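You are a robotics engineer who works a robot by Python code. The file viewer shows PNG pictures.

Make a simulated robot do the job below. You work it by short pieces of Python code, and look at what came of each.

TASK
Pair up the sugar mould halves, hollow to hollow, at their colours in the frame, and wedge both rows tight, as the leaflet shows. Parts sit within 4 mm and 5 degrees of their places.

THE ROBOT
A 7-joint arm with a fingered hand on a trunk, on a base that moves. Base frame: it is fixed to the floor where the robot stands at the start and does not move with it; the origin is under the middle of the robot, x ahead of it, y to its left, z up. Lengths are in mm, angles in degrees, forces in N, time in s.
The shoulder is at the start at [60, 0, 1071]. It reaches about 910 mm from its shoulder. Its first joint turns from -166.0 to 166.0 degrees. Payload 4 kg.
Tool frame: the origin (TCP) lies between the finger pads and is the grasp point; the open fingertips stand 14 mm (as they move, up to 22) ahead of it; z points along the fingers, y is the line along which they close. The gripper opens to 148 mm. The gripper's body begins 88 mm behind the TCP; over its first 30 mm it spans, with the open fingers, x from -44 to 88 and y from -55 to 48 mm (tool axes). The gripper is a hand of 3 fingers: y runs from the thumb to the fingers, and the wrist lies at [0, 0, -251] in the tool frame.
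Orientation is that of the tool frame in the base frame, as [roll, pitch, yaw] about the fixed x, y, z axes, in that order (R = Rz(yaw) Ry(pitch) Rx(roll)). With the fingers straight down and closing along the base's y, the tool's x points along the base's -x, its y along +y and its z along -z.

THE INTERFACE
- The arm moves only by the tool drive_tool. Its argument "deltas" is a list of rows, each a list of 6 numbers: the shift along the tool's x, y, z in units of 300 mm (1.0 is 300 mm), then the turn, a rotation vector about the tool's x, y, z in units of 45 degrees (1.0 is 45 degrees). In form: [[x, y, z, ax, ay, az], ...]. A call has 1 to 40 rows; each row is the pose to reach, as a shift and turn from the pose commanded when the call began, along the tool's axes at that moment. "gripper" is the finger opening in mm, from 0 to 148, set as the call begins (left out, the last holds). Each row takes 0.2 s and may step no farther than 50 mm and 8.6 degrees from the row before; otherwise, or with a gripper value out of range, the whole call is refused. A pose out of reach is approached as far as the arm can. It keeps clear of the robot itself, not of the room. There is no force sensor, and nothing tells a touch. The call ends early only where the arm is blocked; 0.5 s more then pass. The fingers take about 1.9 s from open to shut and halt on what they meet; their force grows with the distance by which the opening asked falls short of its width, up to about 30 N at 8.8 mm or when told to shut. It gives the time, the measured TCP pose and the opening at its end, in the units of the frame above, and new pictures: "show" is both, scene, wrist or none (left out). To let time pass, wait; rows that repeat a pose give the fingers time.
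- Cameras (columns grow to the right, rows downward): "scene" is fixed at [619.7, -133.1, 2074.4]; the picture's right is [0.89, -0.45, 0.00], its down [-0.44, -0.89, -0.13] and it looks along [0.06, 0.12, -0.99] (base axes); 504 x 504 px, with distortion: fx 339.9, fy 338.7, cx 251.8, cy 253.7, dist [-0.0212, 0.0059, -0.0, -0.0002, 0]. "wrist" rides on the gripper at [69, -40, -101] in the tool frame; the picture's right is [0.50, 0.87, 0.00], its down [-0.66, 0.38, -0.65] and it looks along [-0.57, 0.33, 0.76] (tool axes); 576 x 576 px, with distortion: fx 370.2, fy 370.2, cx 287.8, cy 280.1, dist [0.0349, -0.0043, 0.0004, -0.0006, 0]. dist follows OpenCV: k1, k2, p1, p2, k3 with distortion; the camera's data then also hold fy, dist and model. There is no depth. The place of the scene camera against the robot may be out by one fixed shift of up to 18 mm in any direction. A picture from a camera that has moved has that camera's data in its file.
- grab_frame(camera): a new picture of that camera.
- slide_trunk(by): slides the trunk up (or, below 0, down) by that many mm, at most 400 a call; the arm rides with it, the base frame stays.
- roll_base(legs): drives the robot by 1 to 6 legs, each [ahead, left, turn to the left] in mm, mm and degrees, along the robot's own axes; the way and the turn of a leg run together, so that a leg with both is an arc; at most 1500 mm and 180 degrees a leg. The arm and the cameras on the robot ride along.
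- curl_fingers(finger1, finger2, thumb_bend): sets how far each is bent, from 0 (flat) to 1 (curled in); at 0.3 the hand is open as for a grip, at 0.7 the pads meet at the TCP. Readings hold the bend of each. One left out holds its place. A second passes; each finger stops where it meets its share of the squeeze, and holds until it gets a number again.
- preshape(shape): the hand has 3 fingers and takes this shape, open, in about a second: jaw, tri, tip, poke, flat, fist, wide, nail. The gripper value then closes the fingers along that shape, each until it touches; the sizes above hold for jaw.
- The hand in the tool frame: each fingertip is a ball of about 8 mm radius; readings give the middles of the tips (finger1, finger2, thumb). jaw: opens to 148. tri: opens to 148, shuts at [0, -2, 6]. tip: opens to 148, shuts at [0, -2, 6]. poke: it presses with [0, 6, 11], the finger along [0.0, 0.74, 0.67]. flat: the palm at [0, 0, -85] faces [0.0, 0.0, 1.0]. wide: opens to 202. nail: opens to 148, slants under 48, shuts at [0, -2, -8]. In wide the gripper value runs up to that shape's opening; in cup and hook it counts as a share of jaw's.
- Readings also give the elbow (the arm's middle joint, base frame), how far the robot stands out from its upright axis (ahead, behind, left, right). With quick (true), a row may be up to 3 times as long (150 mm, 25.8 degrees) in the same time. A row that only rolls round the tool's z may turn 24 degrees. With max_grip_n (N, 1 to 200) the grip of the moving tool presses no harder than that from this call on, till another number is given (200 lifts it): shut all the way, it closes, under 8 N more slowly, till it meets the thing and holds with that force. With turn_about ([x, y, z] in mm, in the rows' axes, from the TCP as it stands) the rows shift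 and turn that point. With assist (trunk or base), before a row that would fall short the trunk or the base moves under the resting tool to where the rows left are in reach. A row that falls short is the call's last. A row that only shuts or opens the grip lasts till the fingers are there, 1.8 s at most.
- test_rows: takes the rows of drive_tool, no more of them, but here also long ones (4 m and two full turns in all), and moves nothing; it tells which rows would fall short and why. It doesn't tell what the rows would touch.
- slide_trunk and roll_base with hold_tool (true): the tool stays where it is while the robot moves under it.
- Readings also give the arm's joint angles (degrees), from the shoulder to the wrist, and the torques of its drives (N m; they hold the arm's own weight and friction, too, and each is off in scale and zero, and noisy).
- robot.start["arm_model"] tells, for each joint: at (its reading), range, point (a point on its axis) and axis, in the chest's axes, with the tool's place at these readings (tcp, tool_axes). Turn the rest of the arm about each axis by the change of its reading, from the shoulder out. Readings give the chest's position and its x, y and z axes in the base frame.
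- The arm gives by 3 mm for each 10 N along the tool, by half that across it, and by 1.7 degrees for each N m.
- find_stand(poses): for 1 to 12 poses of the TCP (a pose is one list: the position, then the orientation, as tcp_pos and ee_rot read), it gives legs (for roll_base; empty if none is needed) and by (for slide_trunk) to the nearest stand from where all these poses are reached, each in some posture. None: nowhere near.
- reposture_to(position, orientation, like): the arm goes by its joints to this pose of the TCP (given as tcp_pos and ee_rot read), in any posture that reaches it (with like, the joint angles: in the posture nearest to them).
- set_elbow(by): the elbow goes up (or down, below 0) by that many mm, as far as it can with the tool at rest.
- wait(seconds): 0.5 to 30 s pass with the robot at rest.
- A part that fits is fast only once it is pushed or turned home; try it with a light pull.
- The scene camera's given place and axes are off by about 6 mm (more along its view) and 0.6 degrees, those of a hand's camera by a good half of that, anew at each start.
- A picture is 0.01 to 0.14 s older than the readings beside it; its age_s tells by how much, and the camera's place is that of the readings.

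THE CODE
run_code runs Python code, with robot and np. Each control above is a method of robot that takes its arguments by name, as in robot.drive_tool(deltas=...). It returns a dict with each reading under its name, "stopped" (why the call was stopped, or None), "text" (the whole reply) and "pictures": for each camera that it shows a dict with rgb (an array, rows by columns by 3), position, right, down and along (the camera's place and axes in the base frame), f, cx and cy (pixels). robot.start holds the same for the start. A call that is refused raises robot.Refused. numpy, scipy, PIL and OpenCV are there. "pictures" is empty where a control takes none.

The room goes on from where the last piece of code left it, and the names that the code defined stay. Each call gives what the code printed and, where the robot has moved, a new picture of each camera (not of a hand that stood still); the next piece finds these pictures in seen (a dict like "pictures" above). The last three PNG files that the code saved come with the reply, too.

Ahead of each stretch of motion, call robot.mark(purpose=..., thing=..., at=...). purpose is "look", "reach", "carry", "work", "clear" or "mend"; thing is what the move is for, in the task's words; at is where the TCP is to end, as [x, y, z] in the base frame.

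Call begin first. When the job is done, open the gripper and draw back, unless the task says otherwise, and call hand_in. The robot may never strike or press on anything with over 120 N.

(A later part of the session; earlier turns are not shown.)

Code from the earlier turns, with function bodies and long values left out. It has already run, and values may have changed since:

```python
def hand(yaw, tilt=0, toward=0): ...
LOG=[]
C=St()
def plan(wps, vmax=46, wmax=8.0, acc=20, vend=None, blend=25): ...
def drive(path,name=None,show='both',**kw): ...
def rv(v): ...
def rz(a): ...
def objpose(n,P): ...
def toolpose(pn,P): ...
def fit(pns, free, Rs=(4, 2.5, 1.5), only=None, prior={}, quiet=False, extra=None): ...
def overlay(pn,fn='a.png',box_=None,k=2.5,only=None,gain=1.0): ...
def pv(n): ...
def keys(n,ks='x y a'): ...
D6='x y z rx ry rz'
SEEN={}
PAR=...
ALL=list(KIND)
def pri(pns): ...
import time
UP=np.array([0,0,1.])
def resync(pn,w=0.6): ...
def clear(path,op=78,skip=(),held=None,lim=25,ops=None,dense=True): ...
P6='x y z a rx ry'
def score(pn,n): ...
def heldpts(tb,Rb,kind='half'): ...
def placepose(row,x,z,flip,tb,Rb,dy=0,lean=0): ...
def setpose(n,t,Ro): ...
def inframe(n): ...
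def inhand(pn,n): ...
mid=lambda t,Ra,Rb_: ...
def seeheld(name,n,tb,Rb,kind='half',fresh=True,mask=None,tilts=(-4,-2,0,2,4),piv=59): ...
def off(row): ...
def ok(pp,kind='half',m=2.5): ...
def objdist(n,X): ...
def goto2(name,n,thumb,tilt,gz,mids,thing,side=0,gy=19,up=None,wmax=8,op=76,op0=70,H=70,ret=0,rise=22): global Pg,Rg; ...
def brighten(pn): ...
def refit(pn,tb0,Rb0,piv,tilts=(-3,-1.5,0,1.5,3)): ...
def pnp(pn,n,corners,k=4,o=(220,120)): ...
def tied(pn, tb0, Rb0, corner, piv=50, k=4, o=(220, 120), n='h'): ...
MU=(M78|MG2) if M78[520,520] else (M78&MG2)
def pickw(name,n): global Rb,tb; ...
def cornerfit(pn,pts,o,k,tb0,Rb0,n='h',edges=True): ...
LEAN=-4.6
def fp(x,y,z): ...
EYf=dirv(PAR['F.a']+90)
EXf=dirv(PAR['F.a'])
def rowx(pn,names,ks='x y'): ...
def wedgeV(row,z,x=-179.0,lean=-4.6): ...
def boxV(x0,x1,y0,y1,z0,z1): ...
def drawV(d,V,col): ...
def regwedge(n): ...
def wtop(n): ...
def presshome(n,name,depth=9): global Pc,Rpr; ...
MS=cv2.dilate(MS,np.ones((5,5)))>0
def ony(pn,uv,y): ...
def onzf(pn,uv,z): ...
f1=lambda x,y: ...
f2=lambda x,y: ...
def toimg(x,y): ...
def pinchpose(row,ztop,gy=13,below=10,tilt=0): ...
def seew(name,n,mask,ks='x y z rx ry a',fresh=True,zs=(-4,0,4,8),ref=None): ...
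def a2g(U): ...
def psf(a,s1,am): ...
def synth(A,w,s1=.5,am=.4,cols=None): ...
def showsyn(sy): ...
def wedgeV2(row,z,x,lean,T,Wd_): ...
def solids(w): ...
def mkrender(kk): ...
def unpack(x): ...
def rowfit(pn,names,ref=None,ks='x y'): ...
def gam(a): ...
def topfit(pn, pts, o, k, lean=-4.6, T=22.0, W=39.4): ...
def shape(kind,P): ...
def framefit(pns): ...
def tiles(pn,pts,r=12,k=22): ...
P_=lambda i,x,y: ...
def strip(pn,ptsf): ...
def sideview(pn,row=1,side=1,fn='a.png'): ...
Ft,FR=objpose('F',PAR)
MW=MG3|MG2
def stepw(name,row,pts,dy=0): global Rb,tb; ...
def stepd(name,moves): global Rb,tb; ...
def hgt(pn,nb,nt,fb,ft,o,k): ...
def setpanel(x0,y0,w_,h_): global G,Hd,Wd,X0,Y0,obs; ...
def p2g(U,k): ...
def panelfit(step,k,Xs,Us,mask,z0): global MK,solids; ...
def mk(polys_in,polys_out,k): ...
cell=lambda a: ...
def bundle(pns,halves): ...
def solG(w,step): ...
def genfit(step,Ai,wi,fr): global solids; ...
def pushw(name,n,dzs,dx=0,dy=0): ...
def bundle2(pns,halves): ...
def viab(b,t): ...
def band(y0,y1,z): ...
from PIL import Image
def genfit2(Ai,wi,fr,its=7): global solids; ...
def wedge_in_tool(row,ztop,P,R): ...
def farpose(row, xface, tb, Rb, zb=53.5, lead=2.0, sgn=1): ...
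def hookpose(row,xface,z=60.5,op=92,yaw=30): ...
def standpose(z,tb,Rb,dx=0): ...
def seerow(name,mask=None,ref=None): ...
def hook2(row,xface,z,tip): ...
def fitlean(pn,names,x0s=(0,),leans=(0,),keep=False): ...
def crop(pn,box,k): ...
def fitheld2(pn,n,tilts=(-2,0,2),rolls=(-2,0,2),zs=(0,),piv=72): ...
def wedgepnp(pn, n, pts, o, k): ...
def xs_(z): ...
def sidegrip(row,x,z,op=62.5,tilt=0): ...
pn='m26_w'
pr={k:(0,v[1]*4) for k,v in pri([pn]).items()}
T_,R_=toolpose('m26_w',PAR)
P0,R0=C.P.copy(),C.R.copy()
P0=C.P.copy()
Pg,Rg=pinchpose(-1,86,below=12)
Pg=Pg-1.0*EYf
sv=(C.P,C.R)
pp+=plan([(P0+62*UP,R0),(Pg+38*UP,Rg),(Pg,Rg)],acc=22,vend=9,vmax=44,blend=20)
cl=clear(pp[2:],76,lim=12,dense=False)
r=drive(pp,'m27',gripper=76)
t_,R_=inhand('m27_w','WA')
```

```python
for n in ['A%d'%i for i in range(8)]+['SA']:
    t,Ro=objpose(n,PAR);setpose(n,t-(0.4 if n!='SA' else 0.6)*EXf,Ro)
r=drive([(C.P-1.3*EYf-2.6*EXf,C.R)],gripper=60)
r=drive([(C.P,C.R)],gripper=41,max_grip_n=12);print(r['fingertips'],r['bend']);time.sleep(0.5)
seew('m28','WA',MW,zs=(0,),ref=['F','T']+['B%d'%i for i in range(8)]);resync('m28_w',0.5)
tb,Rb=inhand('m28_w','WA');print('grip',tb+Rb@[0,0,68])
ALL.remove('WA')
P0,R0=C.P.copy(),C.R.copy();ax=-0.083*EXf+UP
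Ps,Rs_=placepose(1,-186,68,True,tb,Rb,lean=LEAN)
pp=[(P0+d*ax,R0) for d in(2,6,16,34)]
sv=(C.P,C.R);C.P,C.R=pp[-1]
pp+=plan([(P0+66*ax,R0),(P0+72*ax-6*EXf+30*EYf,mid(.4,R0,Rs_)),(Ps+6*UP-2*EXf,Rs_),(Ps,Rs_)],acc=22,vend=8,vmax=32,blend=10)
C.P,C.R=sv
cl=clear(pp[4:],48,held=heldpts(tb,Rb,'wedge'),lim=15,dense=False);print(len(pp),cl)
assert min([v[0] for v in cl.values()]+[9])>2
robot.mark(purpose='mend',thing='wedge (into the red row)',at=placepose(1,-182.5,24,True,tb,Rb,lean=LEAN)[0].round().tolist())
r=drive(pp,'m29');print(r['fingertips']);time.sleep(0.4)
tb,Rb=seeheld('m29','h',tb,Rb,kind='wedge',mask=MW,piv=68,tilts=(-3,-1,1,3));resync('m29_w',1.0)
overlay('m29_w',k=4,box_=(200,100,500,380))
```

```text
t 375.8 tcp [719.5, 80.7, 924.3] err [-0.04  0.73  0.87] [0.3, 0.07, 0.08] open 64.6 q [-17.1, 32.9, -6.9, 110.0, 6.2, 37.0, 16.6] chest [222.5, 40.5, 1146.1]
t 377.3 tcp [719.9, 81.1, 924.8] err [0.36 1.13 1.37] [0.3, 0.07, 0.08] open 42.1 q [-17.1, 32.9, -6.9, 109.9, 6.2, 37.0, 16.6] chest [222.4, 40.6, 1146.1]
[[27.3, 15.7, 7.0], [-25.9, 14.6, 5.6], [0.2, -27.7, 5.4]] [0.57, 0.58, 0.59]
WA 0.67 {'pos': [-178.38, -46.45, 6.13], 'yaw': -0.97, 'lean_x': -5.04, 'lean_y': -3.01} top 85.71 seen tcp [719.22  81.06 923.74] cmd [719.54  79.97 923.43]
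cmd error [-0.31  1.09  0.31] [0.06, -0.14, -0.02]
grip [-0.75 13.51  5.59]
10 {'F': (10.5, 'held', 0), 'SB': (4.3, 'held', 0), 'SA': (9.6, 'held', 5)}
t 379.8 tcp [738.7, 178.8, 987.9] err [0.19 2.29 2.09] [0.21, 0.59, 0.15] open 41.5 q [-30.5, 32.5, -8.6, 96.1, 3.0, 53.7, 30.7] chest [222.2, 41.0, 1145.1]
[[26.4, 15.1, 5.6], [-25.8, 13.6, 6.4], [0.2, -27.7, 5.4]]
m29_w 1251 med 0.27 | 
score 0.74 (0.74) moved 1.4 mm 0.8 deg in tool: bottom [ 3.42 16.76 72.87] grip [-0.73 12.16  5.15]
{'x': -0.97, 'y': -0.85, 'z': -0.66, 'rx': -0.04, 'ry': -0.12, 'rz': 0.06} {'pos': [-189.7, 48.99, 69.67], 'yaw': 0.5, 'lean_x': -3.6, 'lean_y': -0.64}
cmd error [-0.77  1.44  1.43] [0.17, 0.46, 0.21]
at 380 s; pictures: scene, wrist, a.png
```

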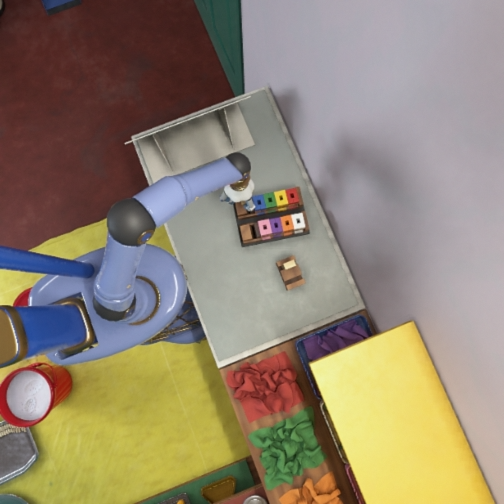

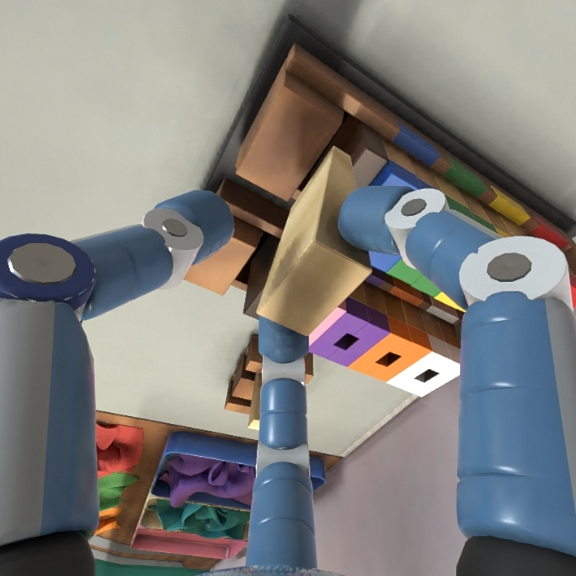

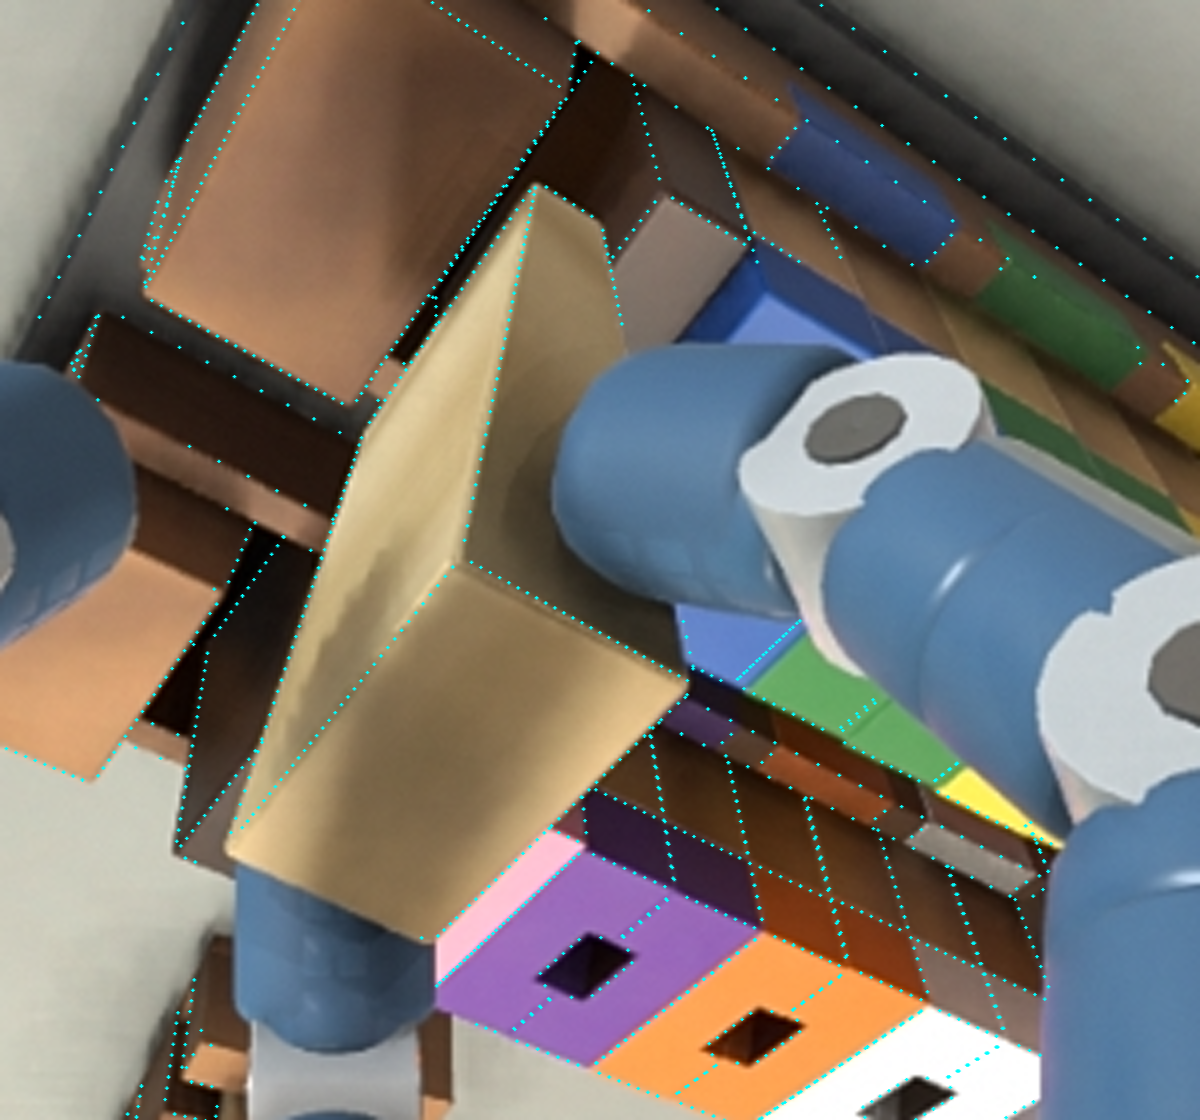

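```python
pts=[(-186,66),(-185,60),(-184.7,52),(-184,43),(-183.3,35),(-182.9,29.5),(xs_(26.5),26.5)]
r=drive([placepose(1,x,z,True,tb,Rb,lean=LEAN) for x,z in pts],'m30');print(r['fingertips'],r['joint torques']);time.sleep(0.5)
tb,Rb=seeheld('m30','h',tb,Rb,kind='wedge',mask=MW,piv=68,tilts=(-1,0,1));print('top',FR.T@(wtop('h')-Ft))
T_,R_=toolpose('m30_w',PAR);print('err',FR.T@(T_-C.P))
rowfit('m30_w',['A7','A6','A5','A4'])
overlay('m30_w',k=4,box_=(200,100,500,380))
```

```text
t 381.7 tcp [745.3, 173.3, 942.7] err [ 2.2  -2.02 -1.07] [-0.2, -0.03, 0.05] open 41.7 q [-30.6, 37.2, -8.9, 97.1, 2.5, 47.4, 31.6] chest [222.2, 41.1, 1145.1]
[[25.7, 13.9, 5.7], [-25.8, 13.6, 6.4], [0.2, -27.7, 5.4]] [-0.23, -17.24, -0.48, -5.2, -0.03, 0.03, -0.01]
m30_w 1272 med 0.27 | 
score 0.72 (0.72) moved 1.0 mm 1.4 deg in tool: bottom [ 2.96 14.93 72.05] grip [-0.58 11.79  4.22]
{'x': -0.61, 'y': -0.46, 'z': 0.31, 'rx': -0.09, 'ry': -0.12, 'rz': 0.01} {'pos': [-181.94, 44.32, 26.62], 'yaw': 0.46, 'lean_x': -3.58, 'lean_y': 0.75}
top [-186.94   45.37  106.46]
err [ 2.19 -1.96 -0.77]
m30_w [('A7', [-151.74, 46.69, 0.0], 0.72), ('A6', [-131.91, 46.28, 0.0], 0.68), ('A5', [-111.39, 46.74, 0.0], 0.64), ('A4', [-91.13, 46.34, 0.0], 0.66)]
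at 382 s; pictures: scene, wrist, a.png
```

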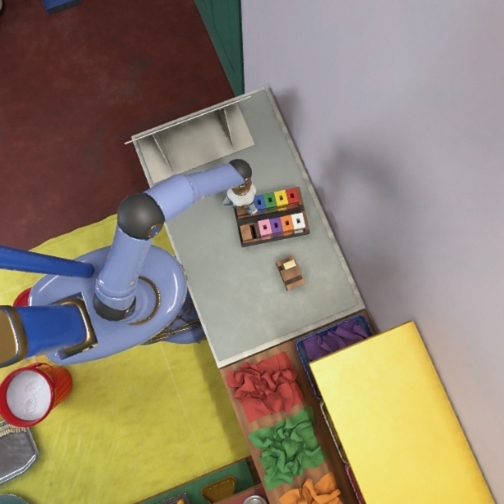

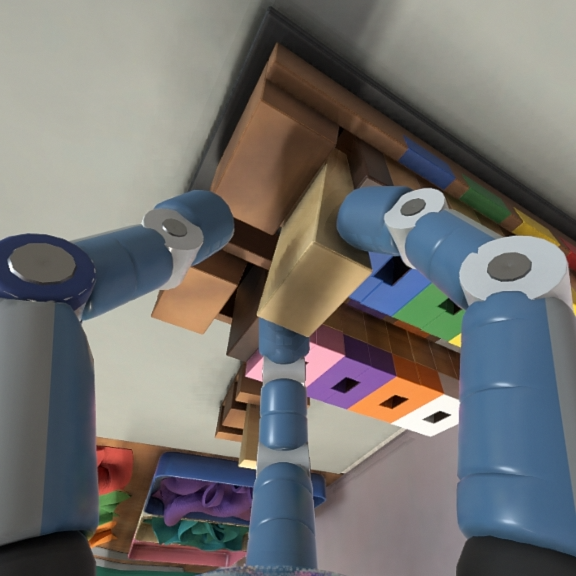

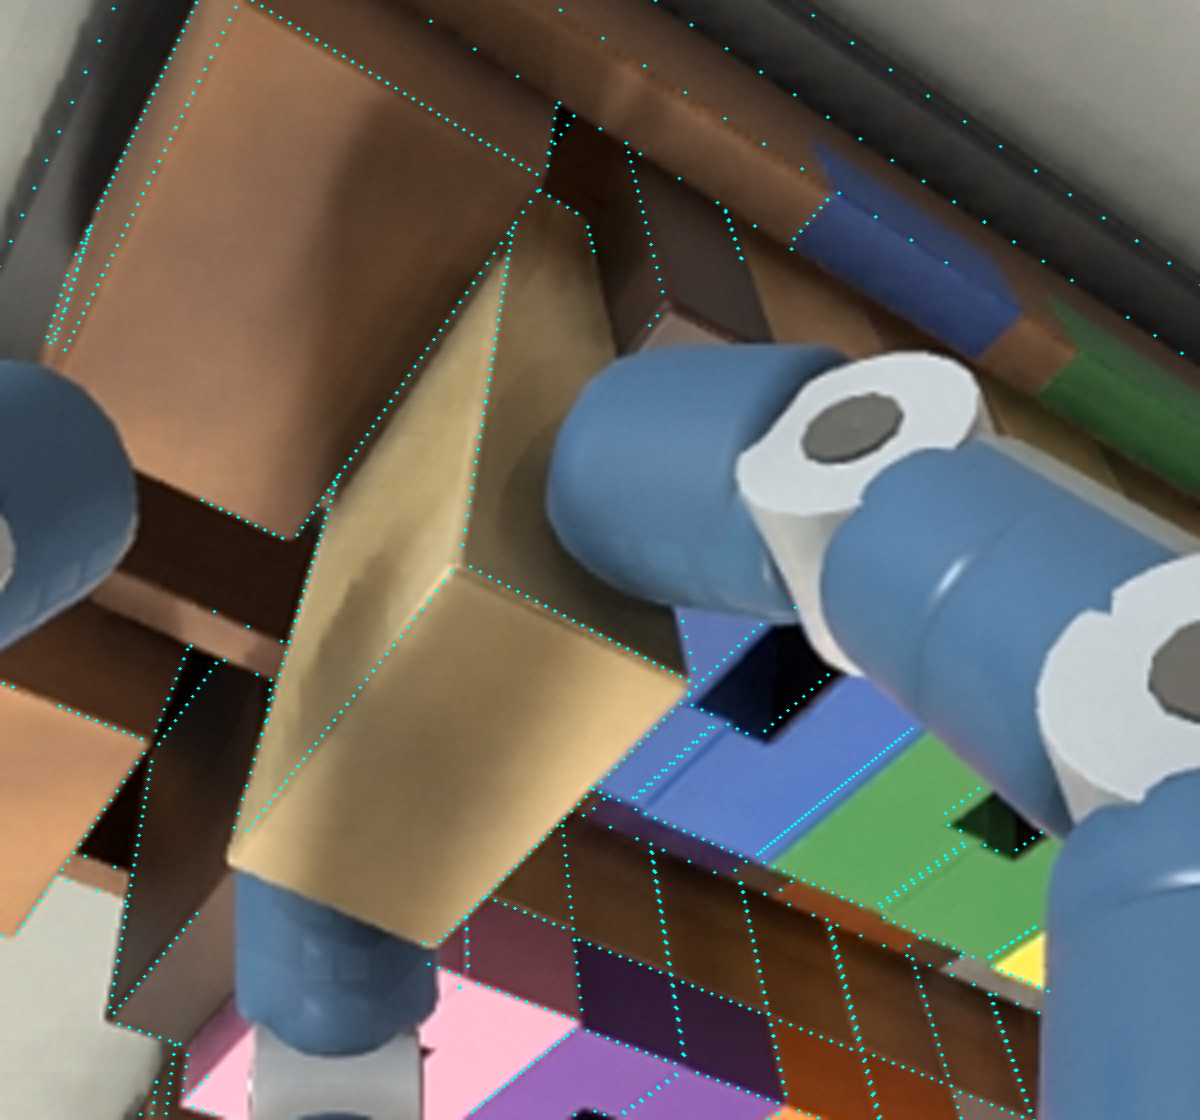

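```python
P0,R0=C.P.copy(),C.R.copy()
r=drive([(P0-1.2*EXf+1.0*EYf,R0),(P0-2.4*EXf+2.0*EYf+0.3*UP,R0)],'m31');print(r['fingertips'],r['joint torques']);time.sleep(0.5)
for n in ['A%d'%i for i in range(8)]+['SA']:
    t,Ro=objpose(n,PAR);setpose(n,t+0.8*EXf,Ro)
tb,Rb=seeheld('m31','h',tb,Rb,kind='wedge',mask=MW,piv=68,tilts=(-1,0,1));print('top',FR.T@(wtop('h')-Ft))
T_,R_=toolpose('m31_w',PAR);print('err',FR.T@(T_-C.P))
rowfit('m31_w',['A7','A6','A5','A4'])
overlay('m31_w',k=4,box_=(200,100,500,380))
```

```text
t 382.5 tcp [742.8, 176.7, 943.3] err [ 1.47 -1.19 -0.77] [-0.22, -0.12, 0.06] open 41.7 q [-31.1, 36.9, -8.9, 97.5, 2.4, 47.2, 32.1] chest [222.3, 41.0, 1145.1]
[[25.1, 14.3, 5.6], [-25.8, 13.6, 6.4], [0.2, -27.7, 5.4]] [-0.58, -16.18, -0.09, -4.99, 0.09, 0.19, 0.01]
m31_w 1270 med 0.29 | 
score 0.69 (0.69) moved 0.5 mm 3.0 deg in tool: bottom [ 2.64 18.81 72.09] grip [-0.71 12.17  4.5 ]
{'x': -0.84, 'y': -0.64, 'z': -0.42, 'rx': -0.14, 'ry': -0.15, 'rz': 0.03} {'pos': [-181.36, 46.34, 26.61], 'yaw': 0.33, 'lean_x': -6.69, 'lean_y': 0.93}
top [-190.69   47.63  106.05]
err [ 1.1  -1.59 -1.19]
m31_w [('A7', [-151.78, 46.72, 0.0], 0.81), ('A6', [-131.79, 46.28, 0.0], 0.54), ('A5', [-111.39, 46.75, 0.0], 0.65), ('A4', [-91.22, 46.34, 0.0], 0.61)]
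at 383 s; pictures: scene, wrist, a.png
```

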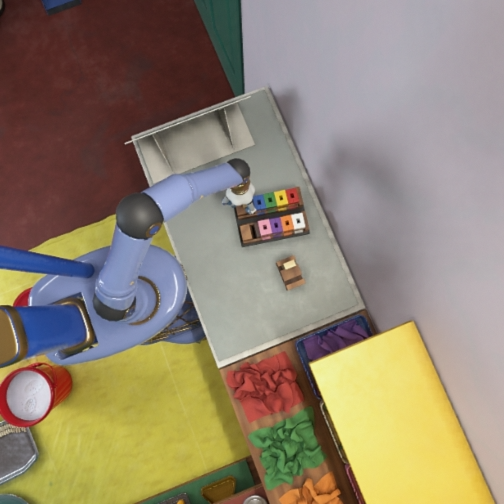

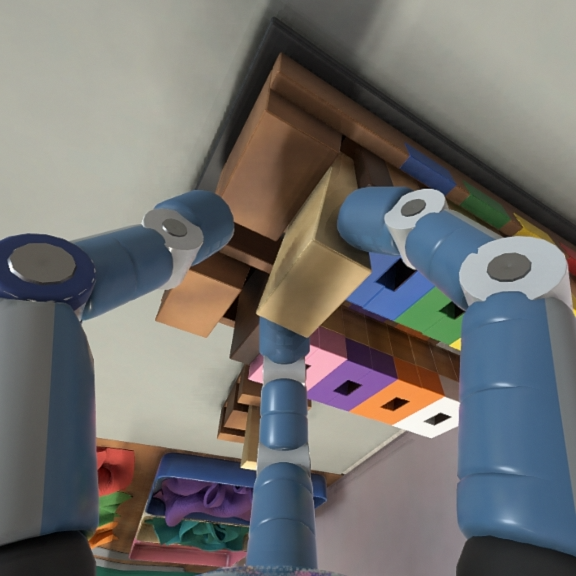

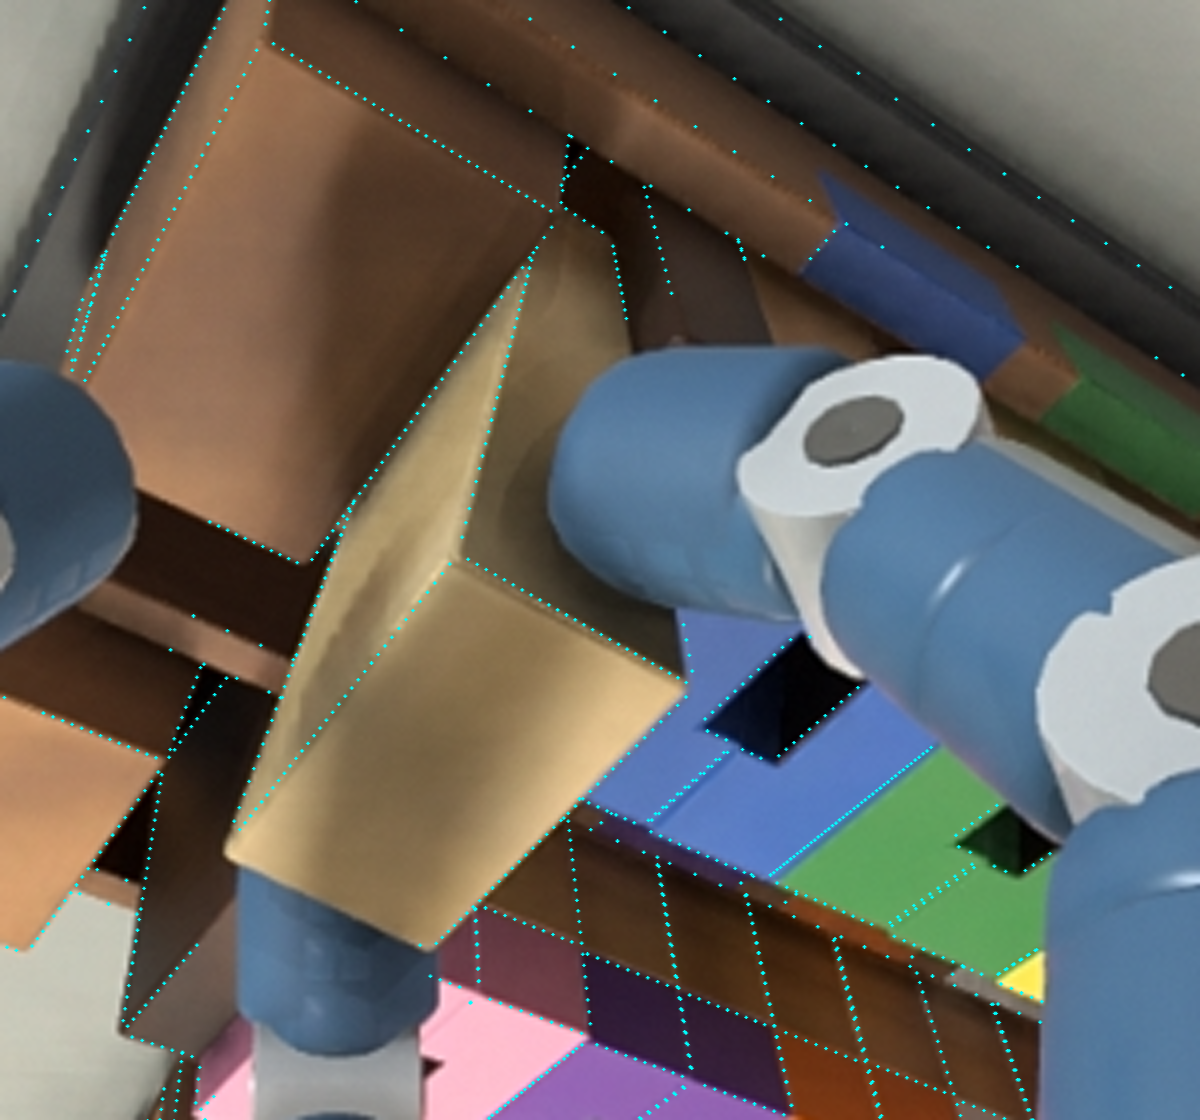

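```python
regwedge('WA')
for n in ['A%d'%i for i in range(8)]+['SA']:
    t,Ro=objpose(n,PAR);setpose(n,t+1.1*EXf,Ro)
P0,R0=C.P.copy(),C.R.copy()
r=drive([(P0,R0)],'m32',gripper=60);print(r['fingertips'],r['joint torques']);time.sleep(0.6)
setpose('WA',Ft+FR@[xs_(14),46.5,14],FR@rv([0,LEAN,0])@rz(180))
seew('m32','WA',MU,zs=(-8,-5,-2,0,2,5),ref=['F','T']+['B%d'%i for i in range(8)]);print('top',FR.T@(wtop('WA')-Ft))
rowfit('m32_w',['A7','A6','A5','A4'])
overlay('m32_w',k=4,box_=(200,100,500,380))
```

```text
t 383.7 tcp [742.6, 176.8, 943.1] err [ 1.27 -1.09 -0.97] [-0.22, -0.12, 0.06] open 59.5 q [-31.1, 36.9, -8.9, 97.6, 2.4, 47.2, 32.1] chest [222.3, 41.0, 1145.1]
[[28.7, 19.4, 5.0], [-28.1, 21.1, 5.0], [0.6, -37.4, 5.9]] [-0.02, -16.95, -0.4, -5.4, -0.02, 0.1, -0.01]
WA 0.68 {'pos': [-181.0, 50.29, 18.72], 'yaw': -0.14, 'lean_x': -4.62, 'lean_y': -1.78} top 98.42 seen tcp [741.88 176.21 943.19] cmd [741.33 177.89 944.07]
top [-187.45   47.8    98.42]
m32_w [('A7', [-151.49, 46.75, 0.0], 0.67), ('A6', [-131.51, 46.32, 0.0], 0.56), ('A5', [-111.31, 46.77, 0.0], 0.69), ('A4', [-91.36, 46.39, 0.0], 0.66)]
at 384 s; pictures: scene, wrist, a.png
```

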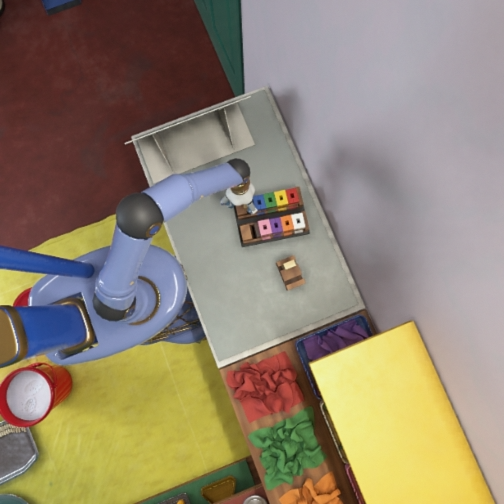

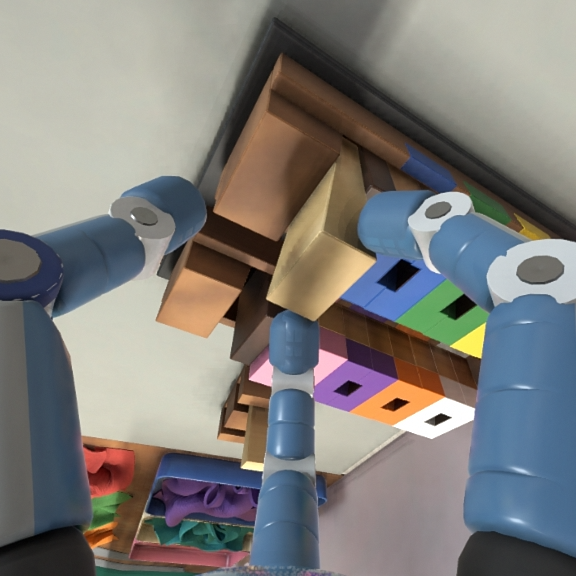

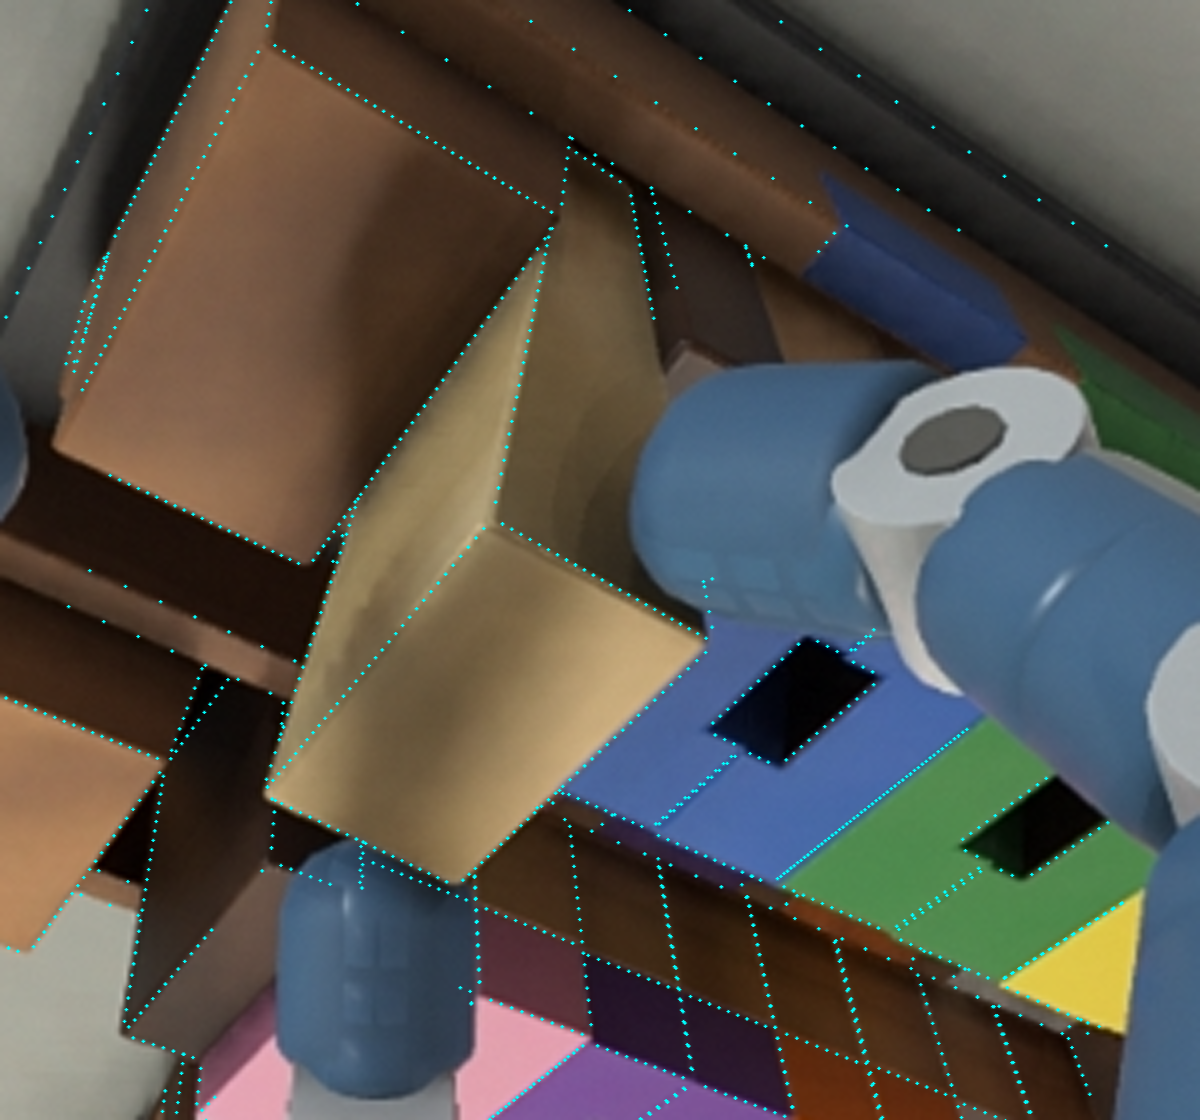

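```python
SL=(0.165*EXf-UP)   # way of the wedge along the block, per mm down
def overtop(n,name,gap=4):
    global Rpr
    top=wtop(n);Rpr=hand(PAR['F.a']+90,4.6,PAR['F.a']);Pc=top-Rpr@[0,-1.5,14]
    P0,R0=C.P.copy(),C.R.copy();Pu=Pc-14*SL;h=Pu[2]-P0[2]
    robot.mark(purpose='work',thing='wedge (press it to the depth drawn)',at=(Pc+(top[2]-Ft[2]-91.5)*SL).round().tolist())
    r=drive([(P0+3*UP,R0),(P0+11*UP,mid(.2,R0,Rpr)),(P0+(h-5)*UP+0.2*(Pu-P0)*[1,1,0],mid(.5,R0,Rpr))]);assert not r['stopped']
    P1,R1=C.P.copy(),C.R.copy()
    pp=[(P1+(Pu-P1)*f,mid(f,R1,Rpr)) for f in(.45,.85,1)]+[(Pc-d*SL,Rpr) for d in(11,7,gap)]
    r=drive(pp,name,gripper=0,max_grip_n=10);print(r['fingertips'],r['joint torques']);return r
def seepress(name,n,ref,rowh):
    seew(name,n,MS,zs=(-3,-1.5,0),ref=ref);T_,R_=toolpose(name+'_w',PAR)
    tips=(T_+np.array(LOG[-1]['fingertips'])@R_.T-Ft)@FR
    print('top',FR.T@(wtop(n)-Ft),'tips',tips.round(1).tolist(),'touch z',(tips[:,2]-8).round(2),'tcp',FR.T@(T_-Ft),'err',FR.T@(T_-C.P))
    rowfit(name+'_w',rowh,ref=ref);overlay(name+'_w',k=4,box_=(200,100,500,380))
resync('m32_w',0.5)
REFB=['F','T']+['B%d'%i for i in range(8)]
r=overtop('WA','m33');time.sleep(0.6)
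seepress('m33','WA',REFB,['A7','A6','A5','A4'])
```

```text
cmd error [ 0.55 -1.68 -0.89] [-0.24, -0.15, 0.06]
t 384.8 tcp [745.1, 175.8, 964.4] err [ 1.12 -0.29 -1.64] [0.06, 0.21, 0.02] open 60.3 q [-30.6, 33.5, -8.8, 98.9, 2.7, 46.6, 31.4] chest [222.4, 41.1, 1145.1]
t 386.4 tcp [754.5, 171.3, 960.4] err [-0.6  -0.48 -0.64] [0.03, 0.1, -0.02] open 21.1 q [-29.3, 33.5, -8.5, 99.9, 3.3, 43.1, 30.1] chest [222.3, 41.0, 1145.1]
[[17.2, 10.3, 6.6], [-13.8, 7.6, 5.9], [0.1, -18.8, 6.1]] [-0.32, -16.28, -0.28, -5.46, 0.0, 0.05, 0.0]
WA 0.72 {'pos': [-180.63, 50.32, 16.25], 'yaw': -0.4, 'lean_x': -4.45, 'lean_y': -2.68} top 95.92 seen tcp [754.69 171.33 960.89] cmd [755.1  171.78 961.04]
top [-186.84   46.57   95.92] tips [[-177.2, 64.5, 110.6], [-180.0, 33.4, 111.1], [-206.3, 47.3, 108.7]] touch z [102.59 103.08 100.75] tcp [-188.02   47.25  116.35] err [-0.28 -0.55 -0.15]
m33_w [('A7', [-151.53, 46.73, 0.0], 0.53), ('A6', [-131.52, 46.42, 0.0], 0.8), ('A5', [-111.6, 46.96, 0.0], 0.53), ('A4', [-91.51, 46.77, 0.0], 0.51)]
at 387 s; pictures: scene, wrist, a.png
```

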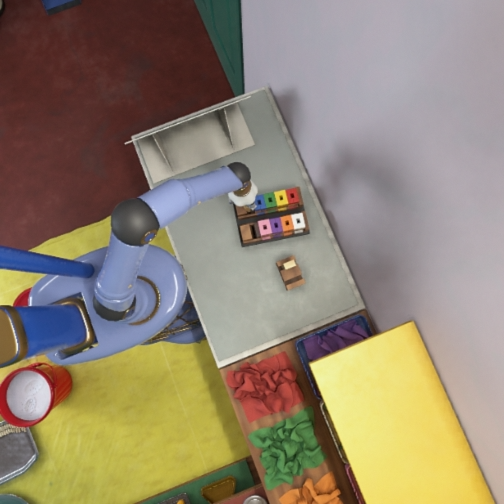

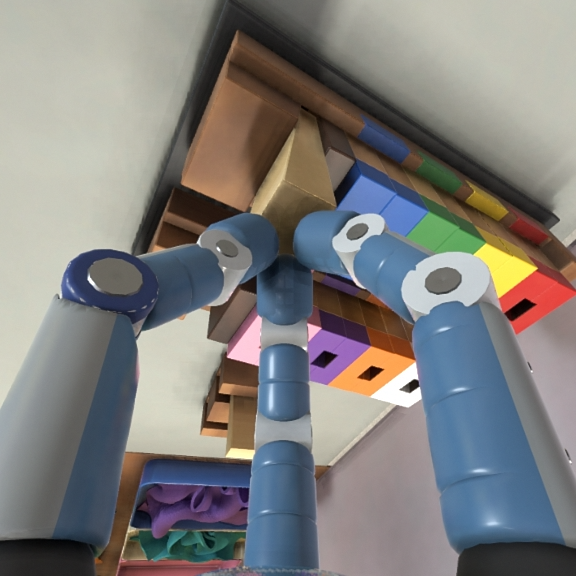

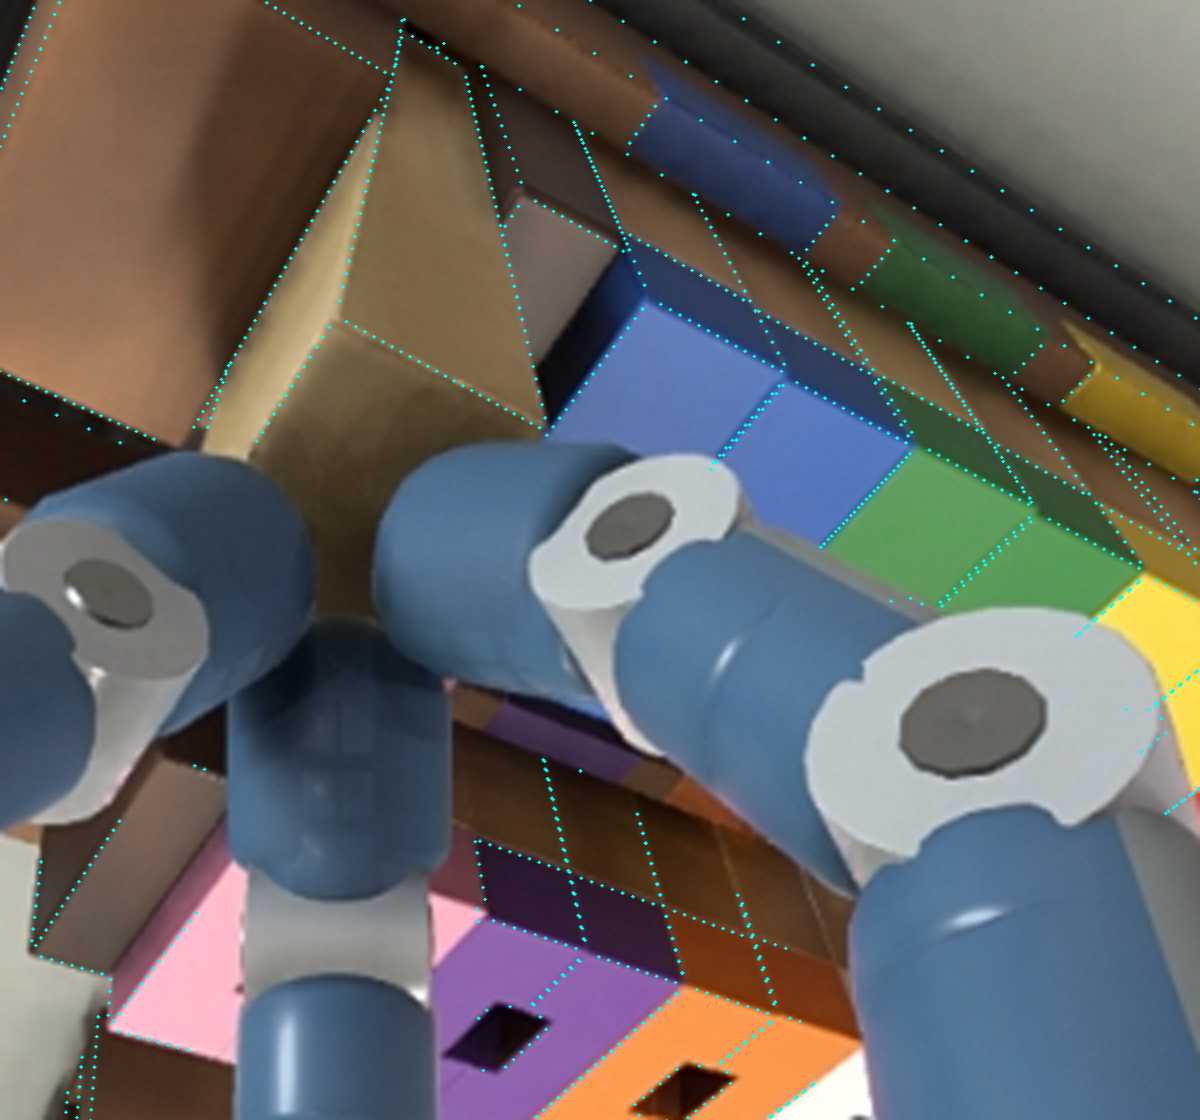

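```python
time.sleep(1.0)
sv=objpose('WA',PAR)
seew('m34','WA',MS,zs=(-1.5,0,1.5,3),ref=REFB);print('top',FR.T@(wtop('WA')-Ft))
for pns in(['m32_w','m33_w'],['m32_w','m34_w']):
    setpose('WA',*sv)
    for pn in pns: SEEN[pn]=list(ALL)
    fit(pns,keys('WA',P6),Rs=(4,2,1.5,1.5),only=['WA']);print(inframe('WA'),'top',FR.T@(wtop('WA')-Ft),[round(score(p_,'WA'),2) for p_ in pns])
overlay('m32_w',k=4,box_=(200,100,500,380));Image.open('a.png').save('b.png')
overlay('m34_w',k=4,box_=(200,100,500,380))
```

```text
WA 0.72 {'pos': [-180.64, 50.34, 16.28], 'yaw': -0.39, 'lean_x': -4.45, 'lean_y': -2.68} top 95.95 seen tcp [754.69 171.34 960.89] cmd [755.1  171.78 961.04]
top [-186.85   46.6    95.95]
m32_w 172 med 0.24 | m33_w 110 med 0.27 | 
{'pos': [-180.82, 50.14, 18.56], 'yaw': -0.18, 'lean_x': -4.73, 'lean_y': -1.82} top [-187.43   47.59   98.25] [0.65, 0.6]
m32_w 172 med 0.23 | m34_w 111 med 0.28 | 
{'pos': [-180.82, 50.14, 18.57], 'yaw': -0.18, 'lean_x': -4.73, 'lean_y': -1.82} top [-187.43   47.6    98.25] [0.64, 0.61]
at 387 s; pictures: b.png, a.png
```

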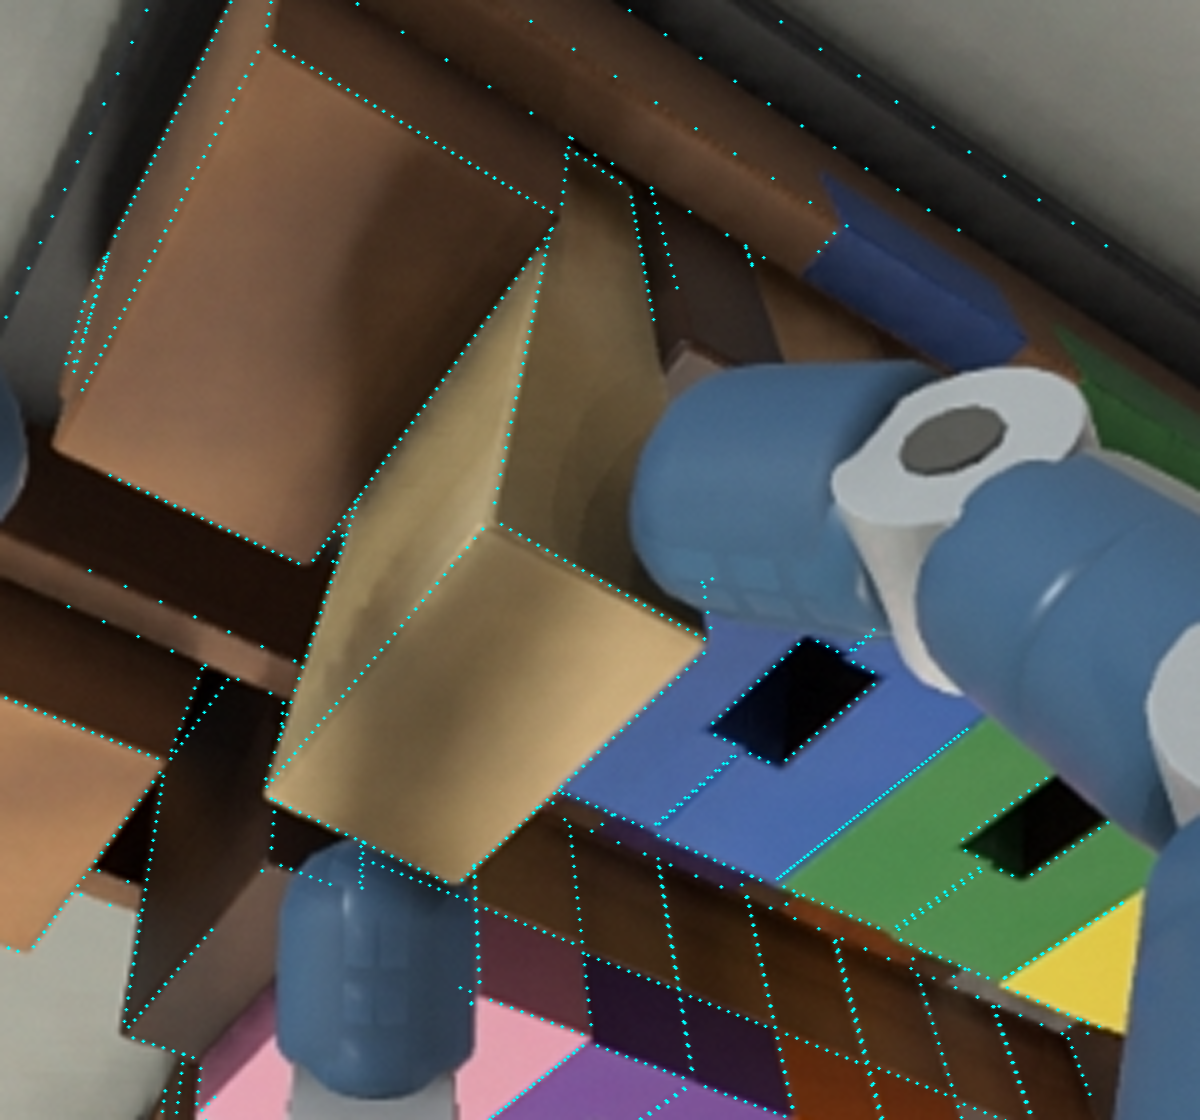

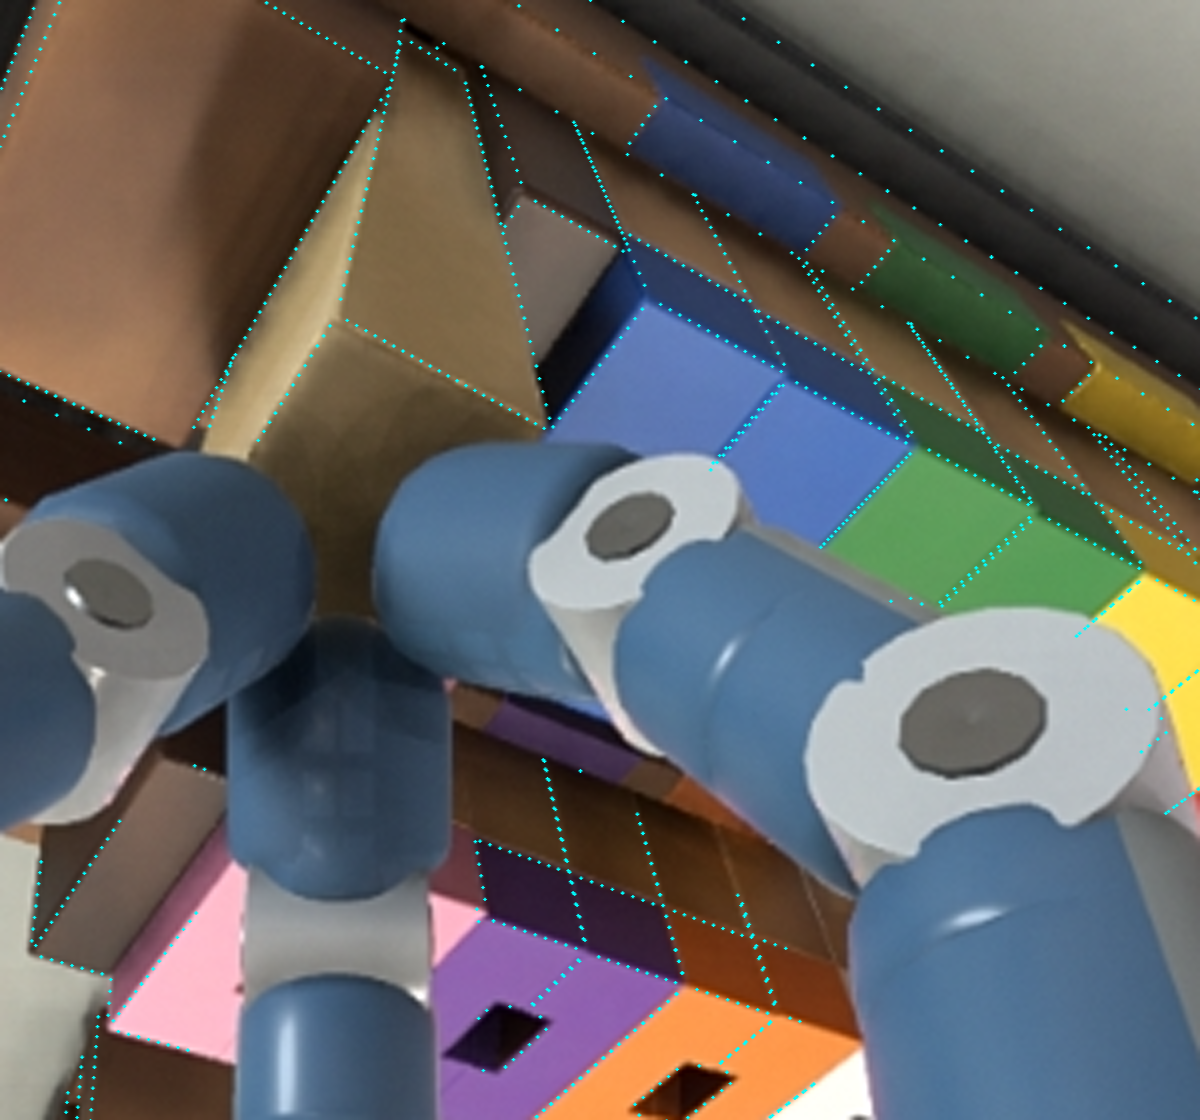

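```python
r=drive([(C.P,C.R)],gripper=0,max_grip_n=20);print(r['fingertips'],r['bend'])
P0,R0=C.P.copy(),C.R.copy()
r=drive([(P0+d*SL,R0) for d in(2,4,5.5,7)],'m35');print(r['fingertips'],r['joint torques']);time.sleep(0.5)
t,Ro=objpose('WA',PAR);setpose('WA',t+2*SL,Ro)
seepress('m35','WA',REFB,['A7','A6','A5','A4'])
```

```text
t 387.7 tcp [754.4, 171.3, 960.5] err [-0.7  -0.48 -0.54] [0.03, 0.1, -0.02] open 0.0 q [-29.3, 33.5, -8.5, 100.0, 3.3, 43.1, 30.1] chest [222.2, 41.0, 1145.1]
[[6.4, 2.4, 6.1], [-3.2, 3.1, 6.0], [0.4, -6.0, 6.1]] [0.7, 0.71, 0.7]
t 388.8 tcp [756.0, 171.2, 955.9] err [-0.22 -0.27  1.86] [0.03, 0.1, -0.02] open 0.0 q [-29.1, 34.3, -8.4, 99.9, 3.4, 42.4, 30.0] chest [222.2, 41.0, 1145.1]
[[6.4, 2.4, 6.1], [-3.2, 3.1, 6.0], [0.4, -6.0, 6.1]] [-0.34, -16.05, -0.18, -5.43, 0.03, 0.01, 0.01]
WA 0.69 {'pos': [-179.94, 50.16, 12.6], 'yaw': -0.62, 'lean_x': -4.47, 'lean_y': -6.19} top 91.89 seen tcp [755.87 171.05 954.72] cmd [756.22 171.47 954.04]
top [-186.18   41.52   91.89] tips [[-183.9, 53.7, 104.3], [-183.2, 44.1, 104.4], [-192.3, 47.7, 103.6]] touch z [96.29 96.45 95.61] tcp [-186.8    47.29  110.18] err [-0.22 -0.5   0.68]
m35_w [('A7', [-151.39, 46.8, 0.0], 0.52), ('A6', [-131.45, 46.51, 0.0], 0.82), ('A5', [-111.45, 47.01, 0.0], 0.58), ('A4', [-91.46, 46.77, 0.0], 0.66)]
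at 389 s; pictures: scene, wrist, a.png
```

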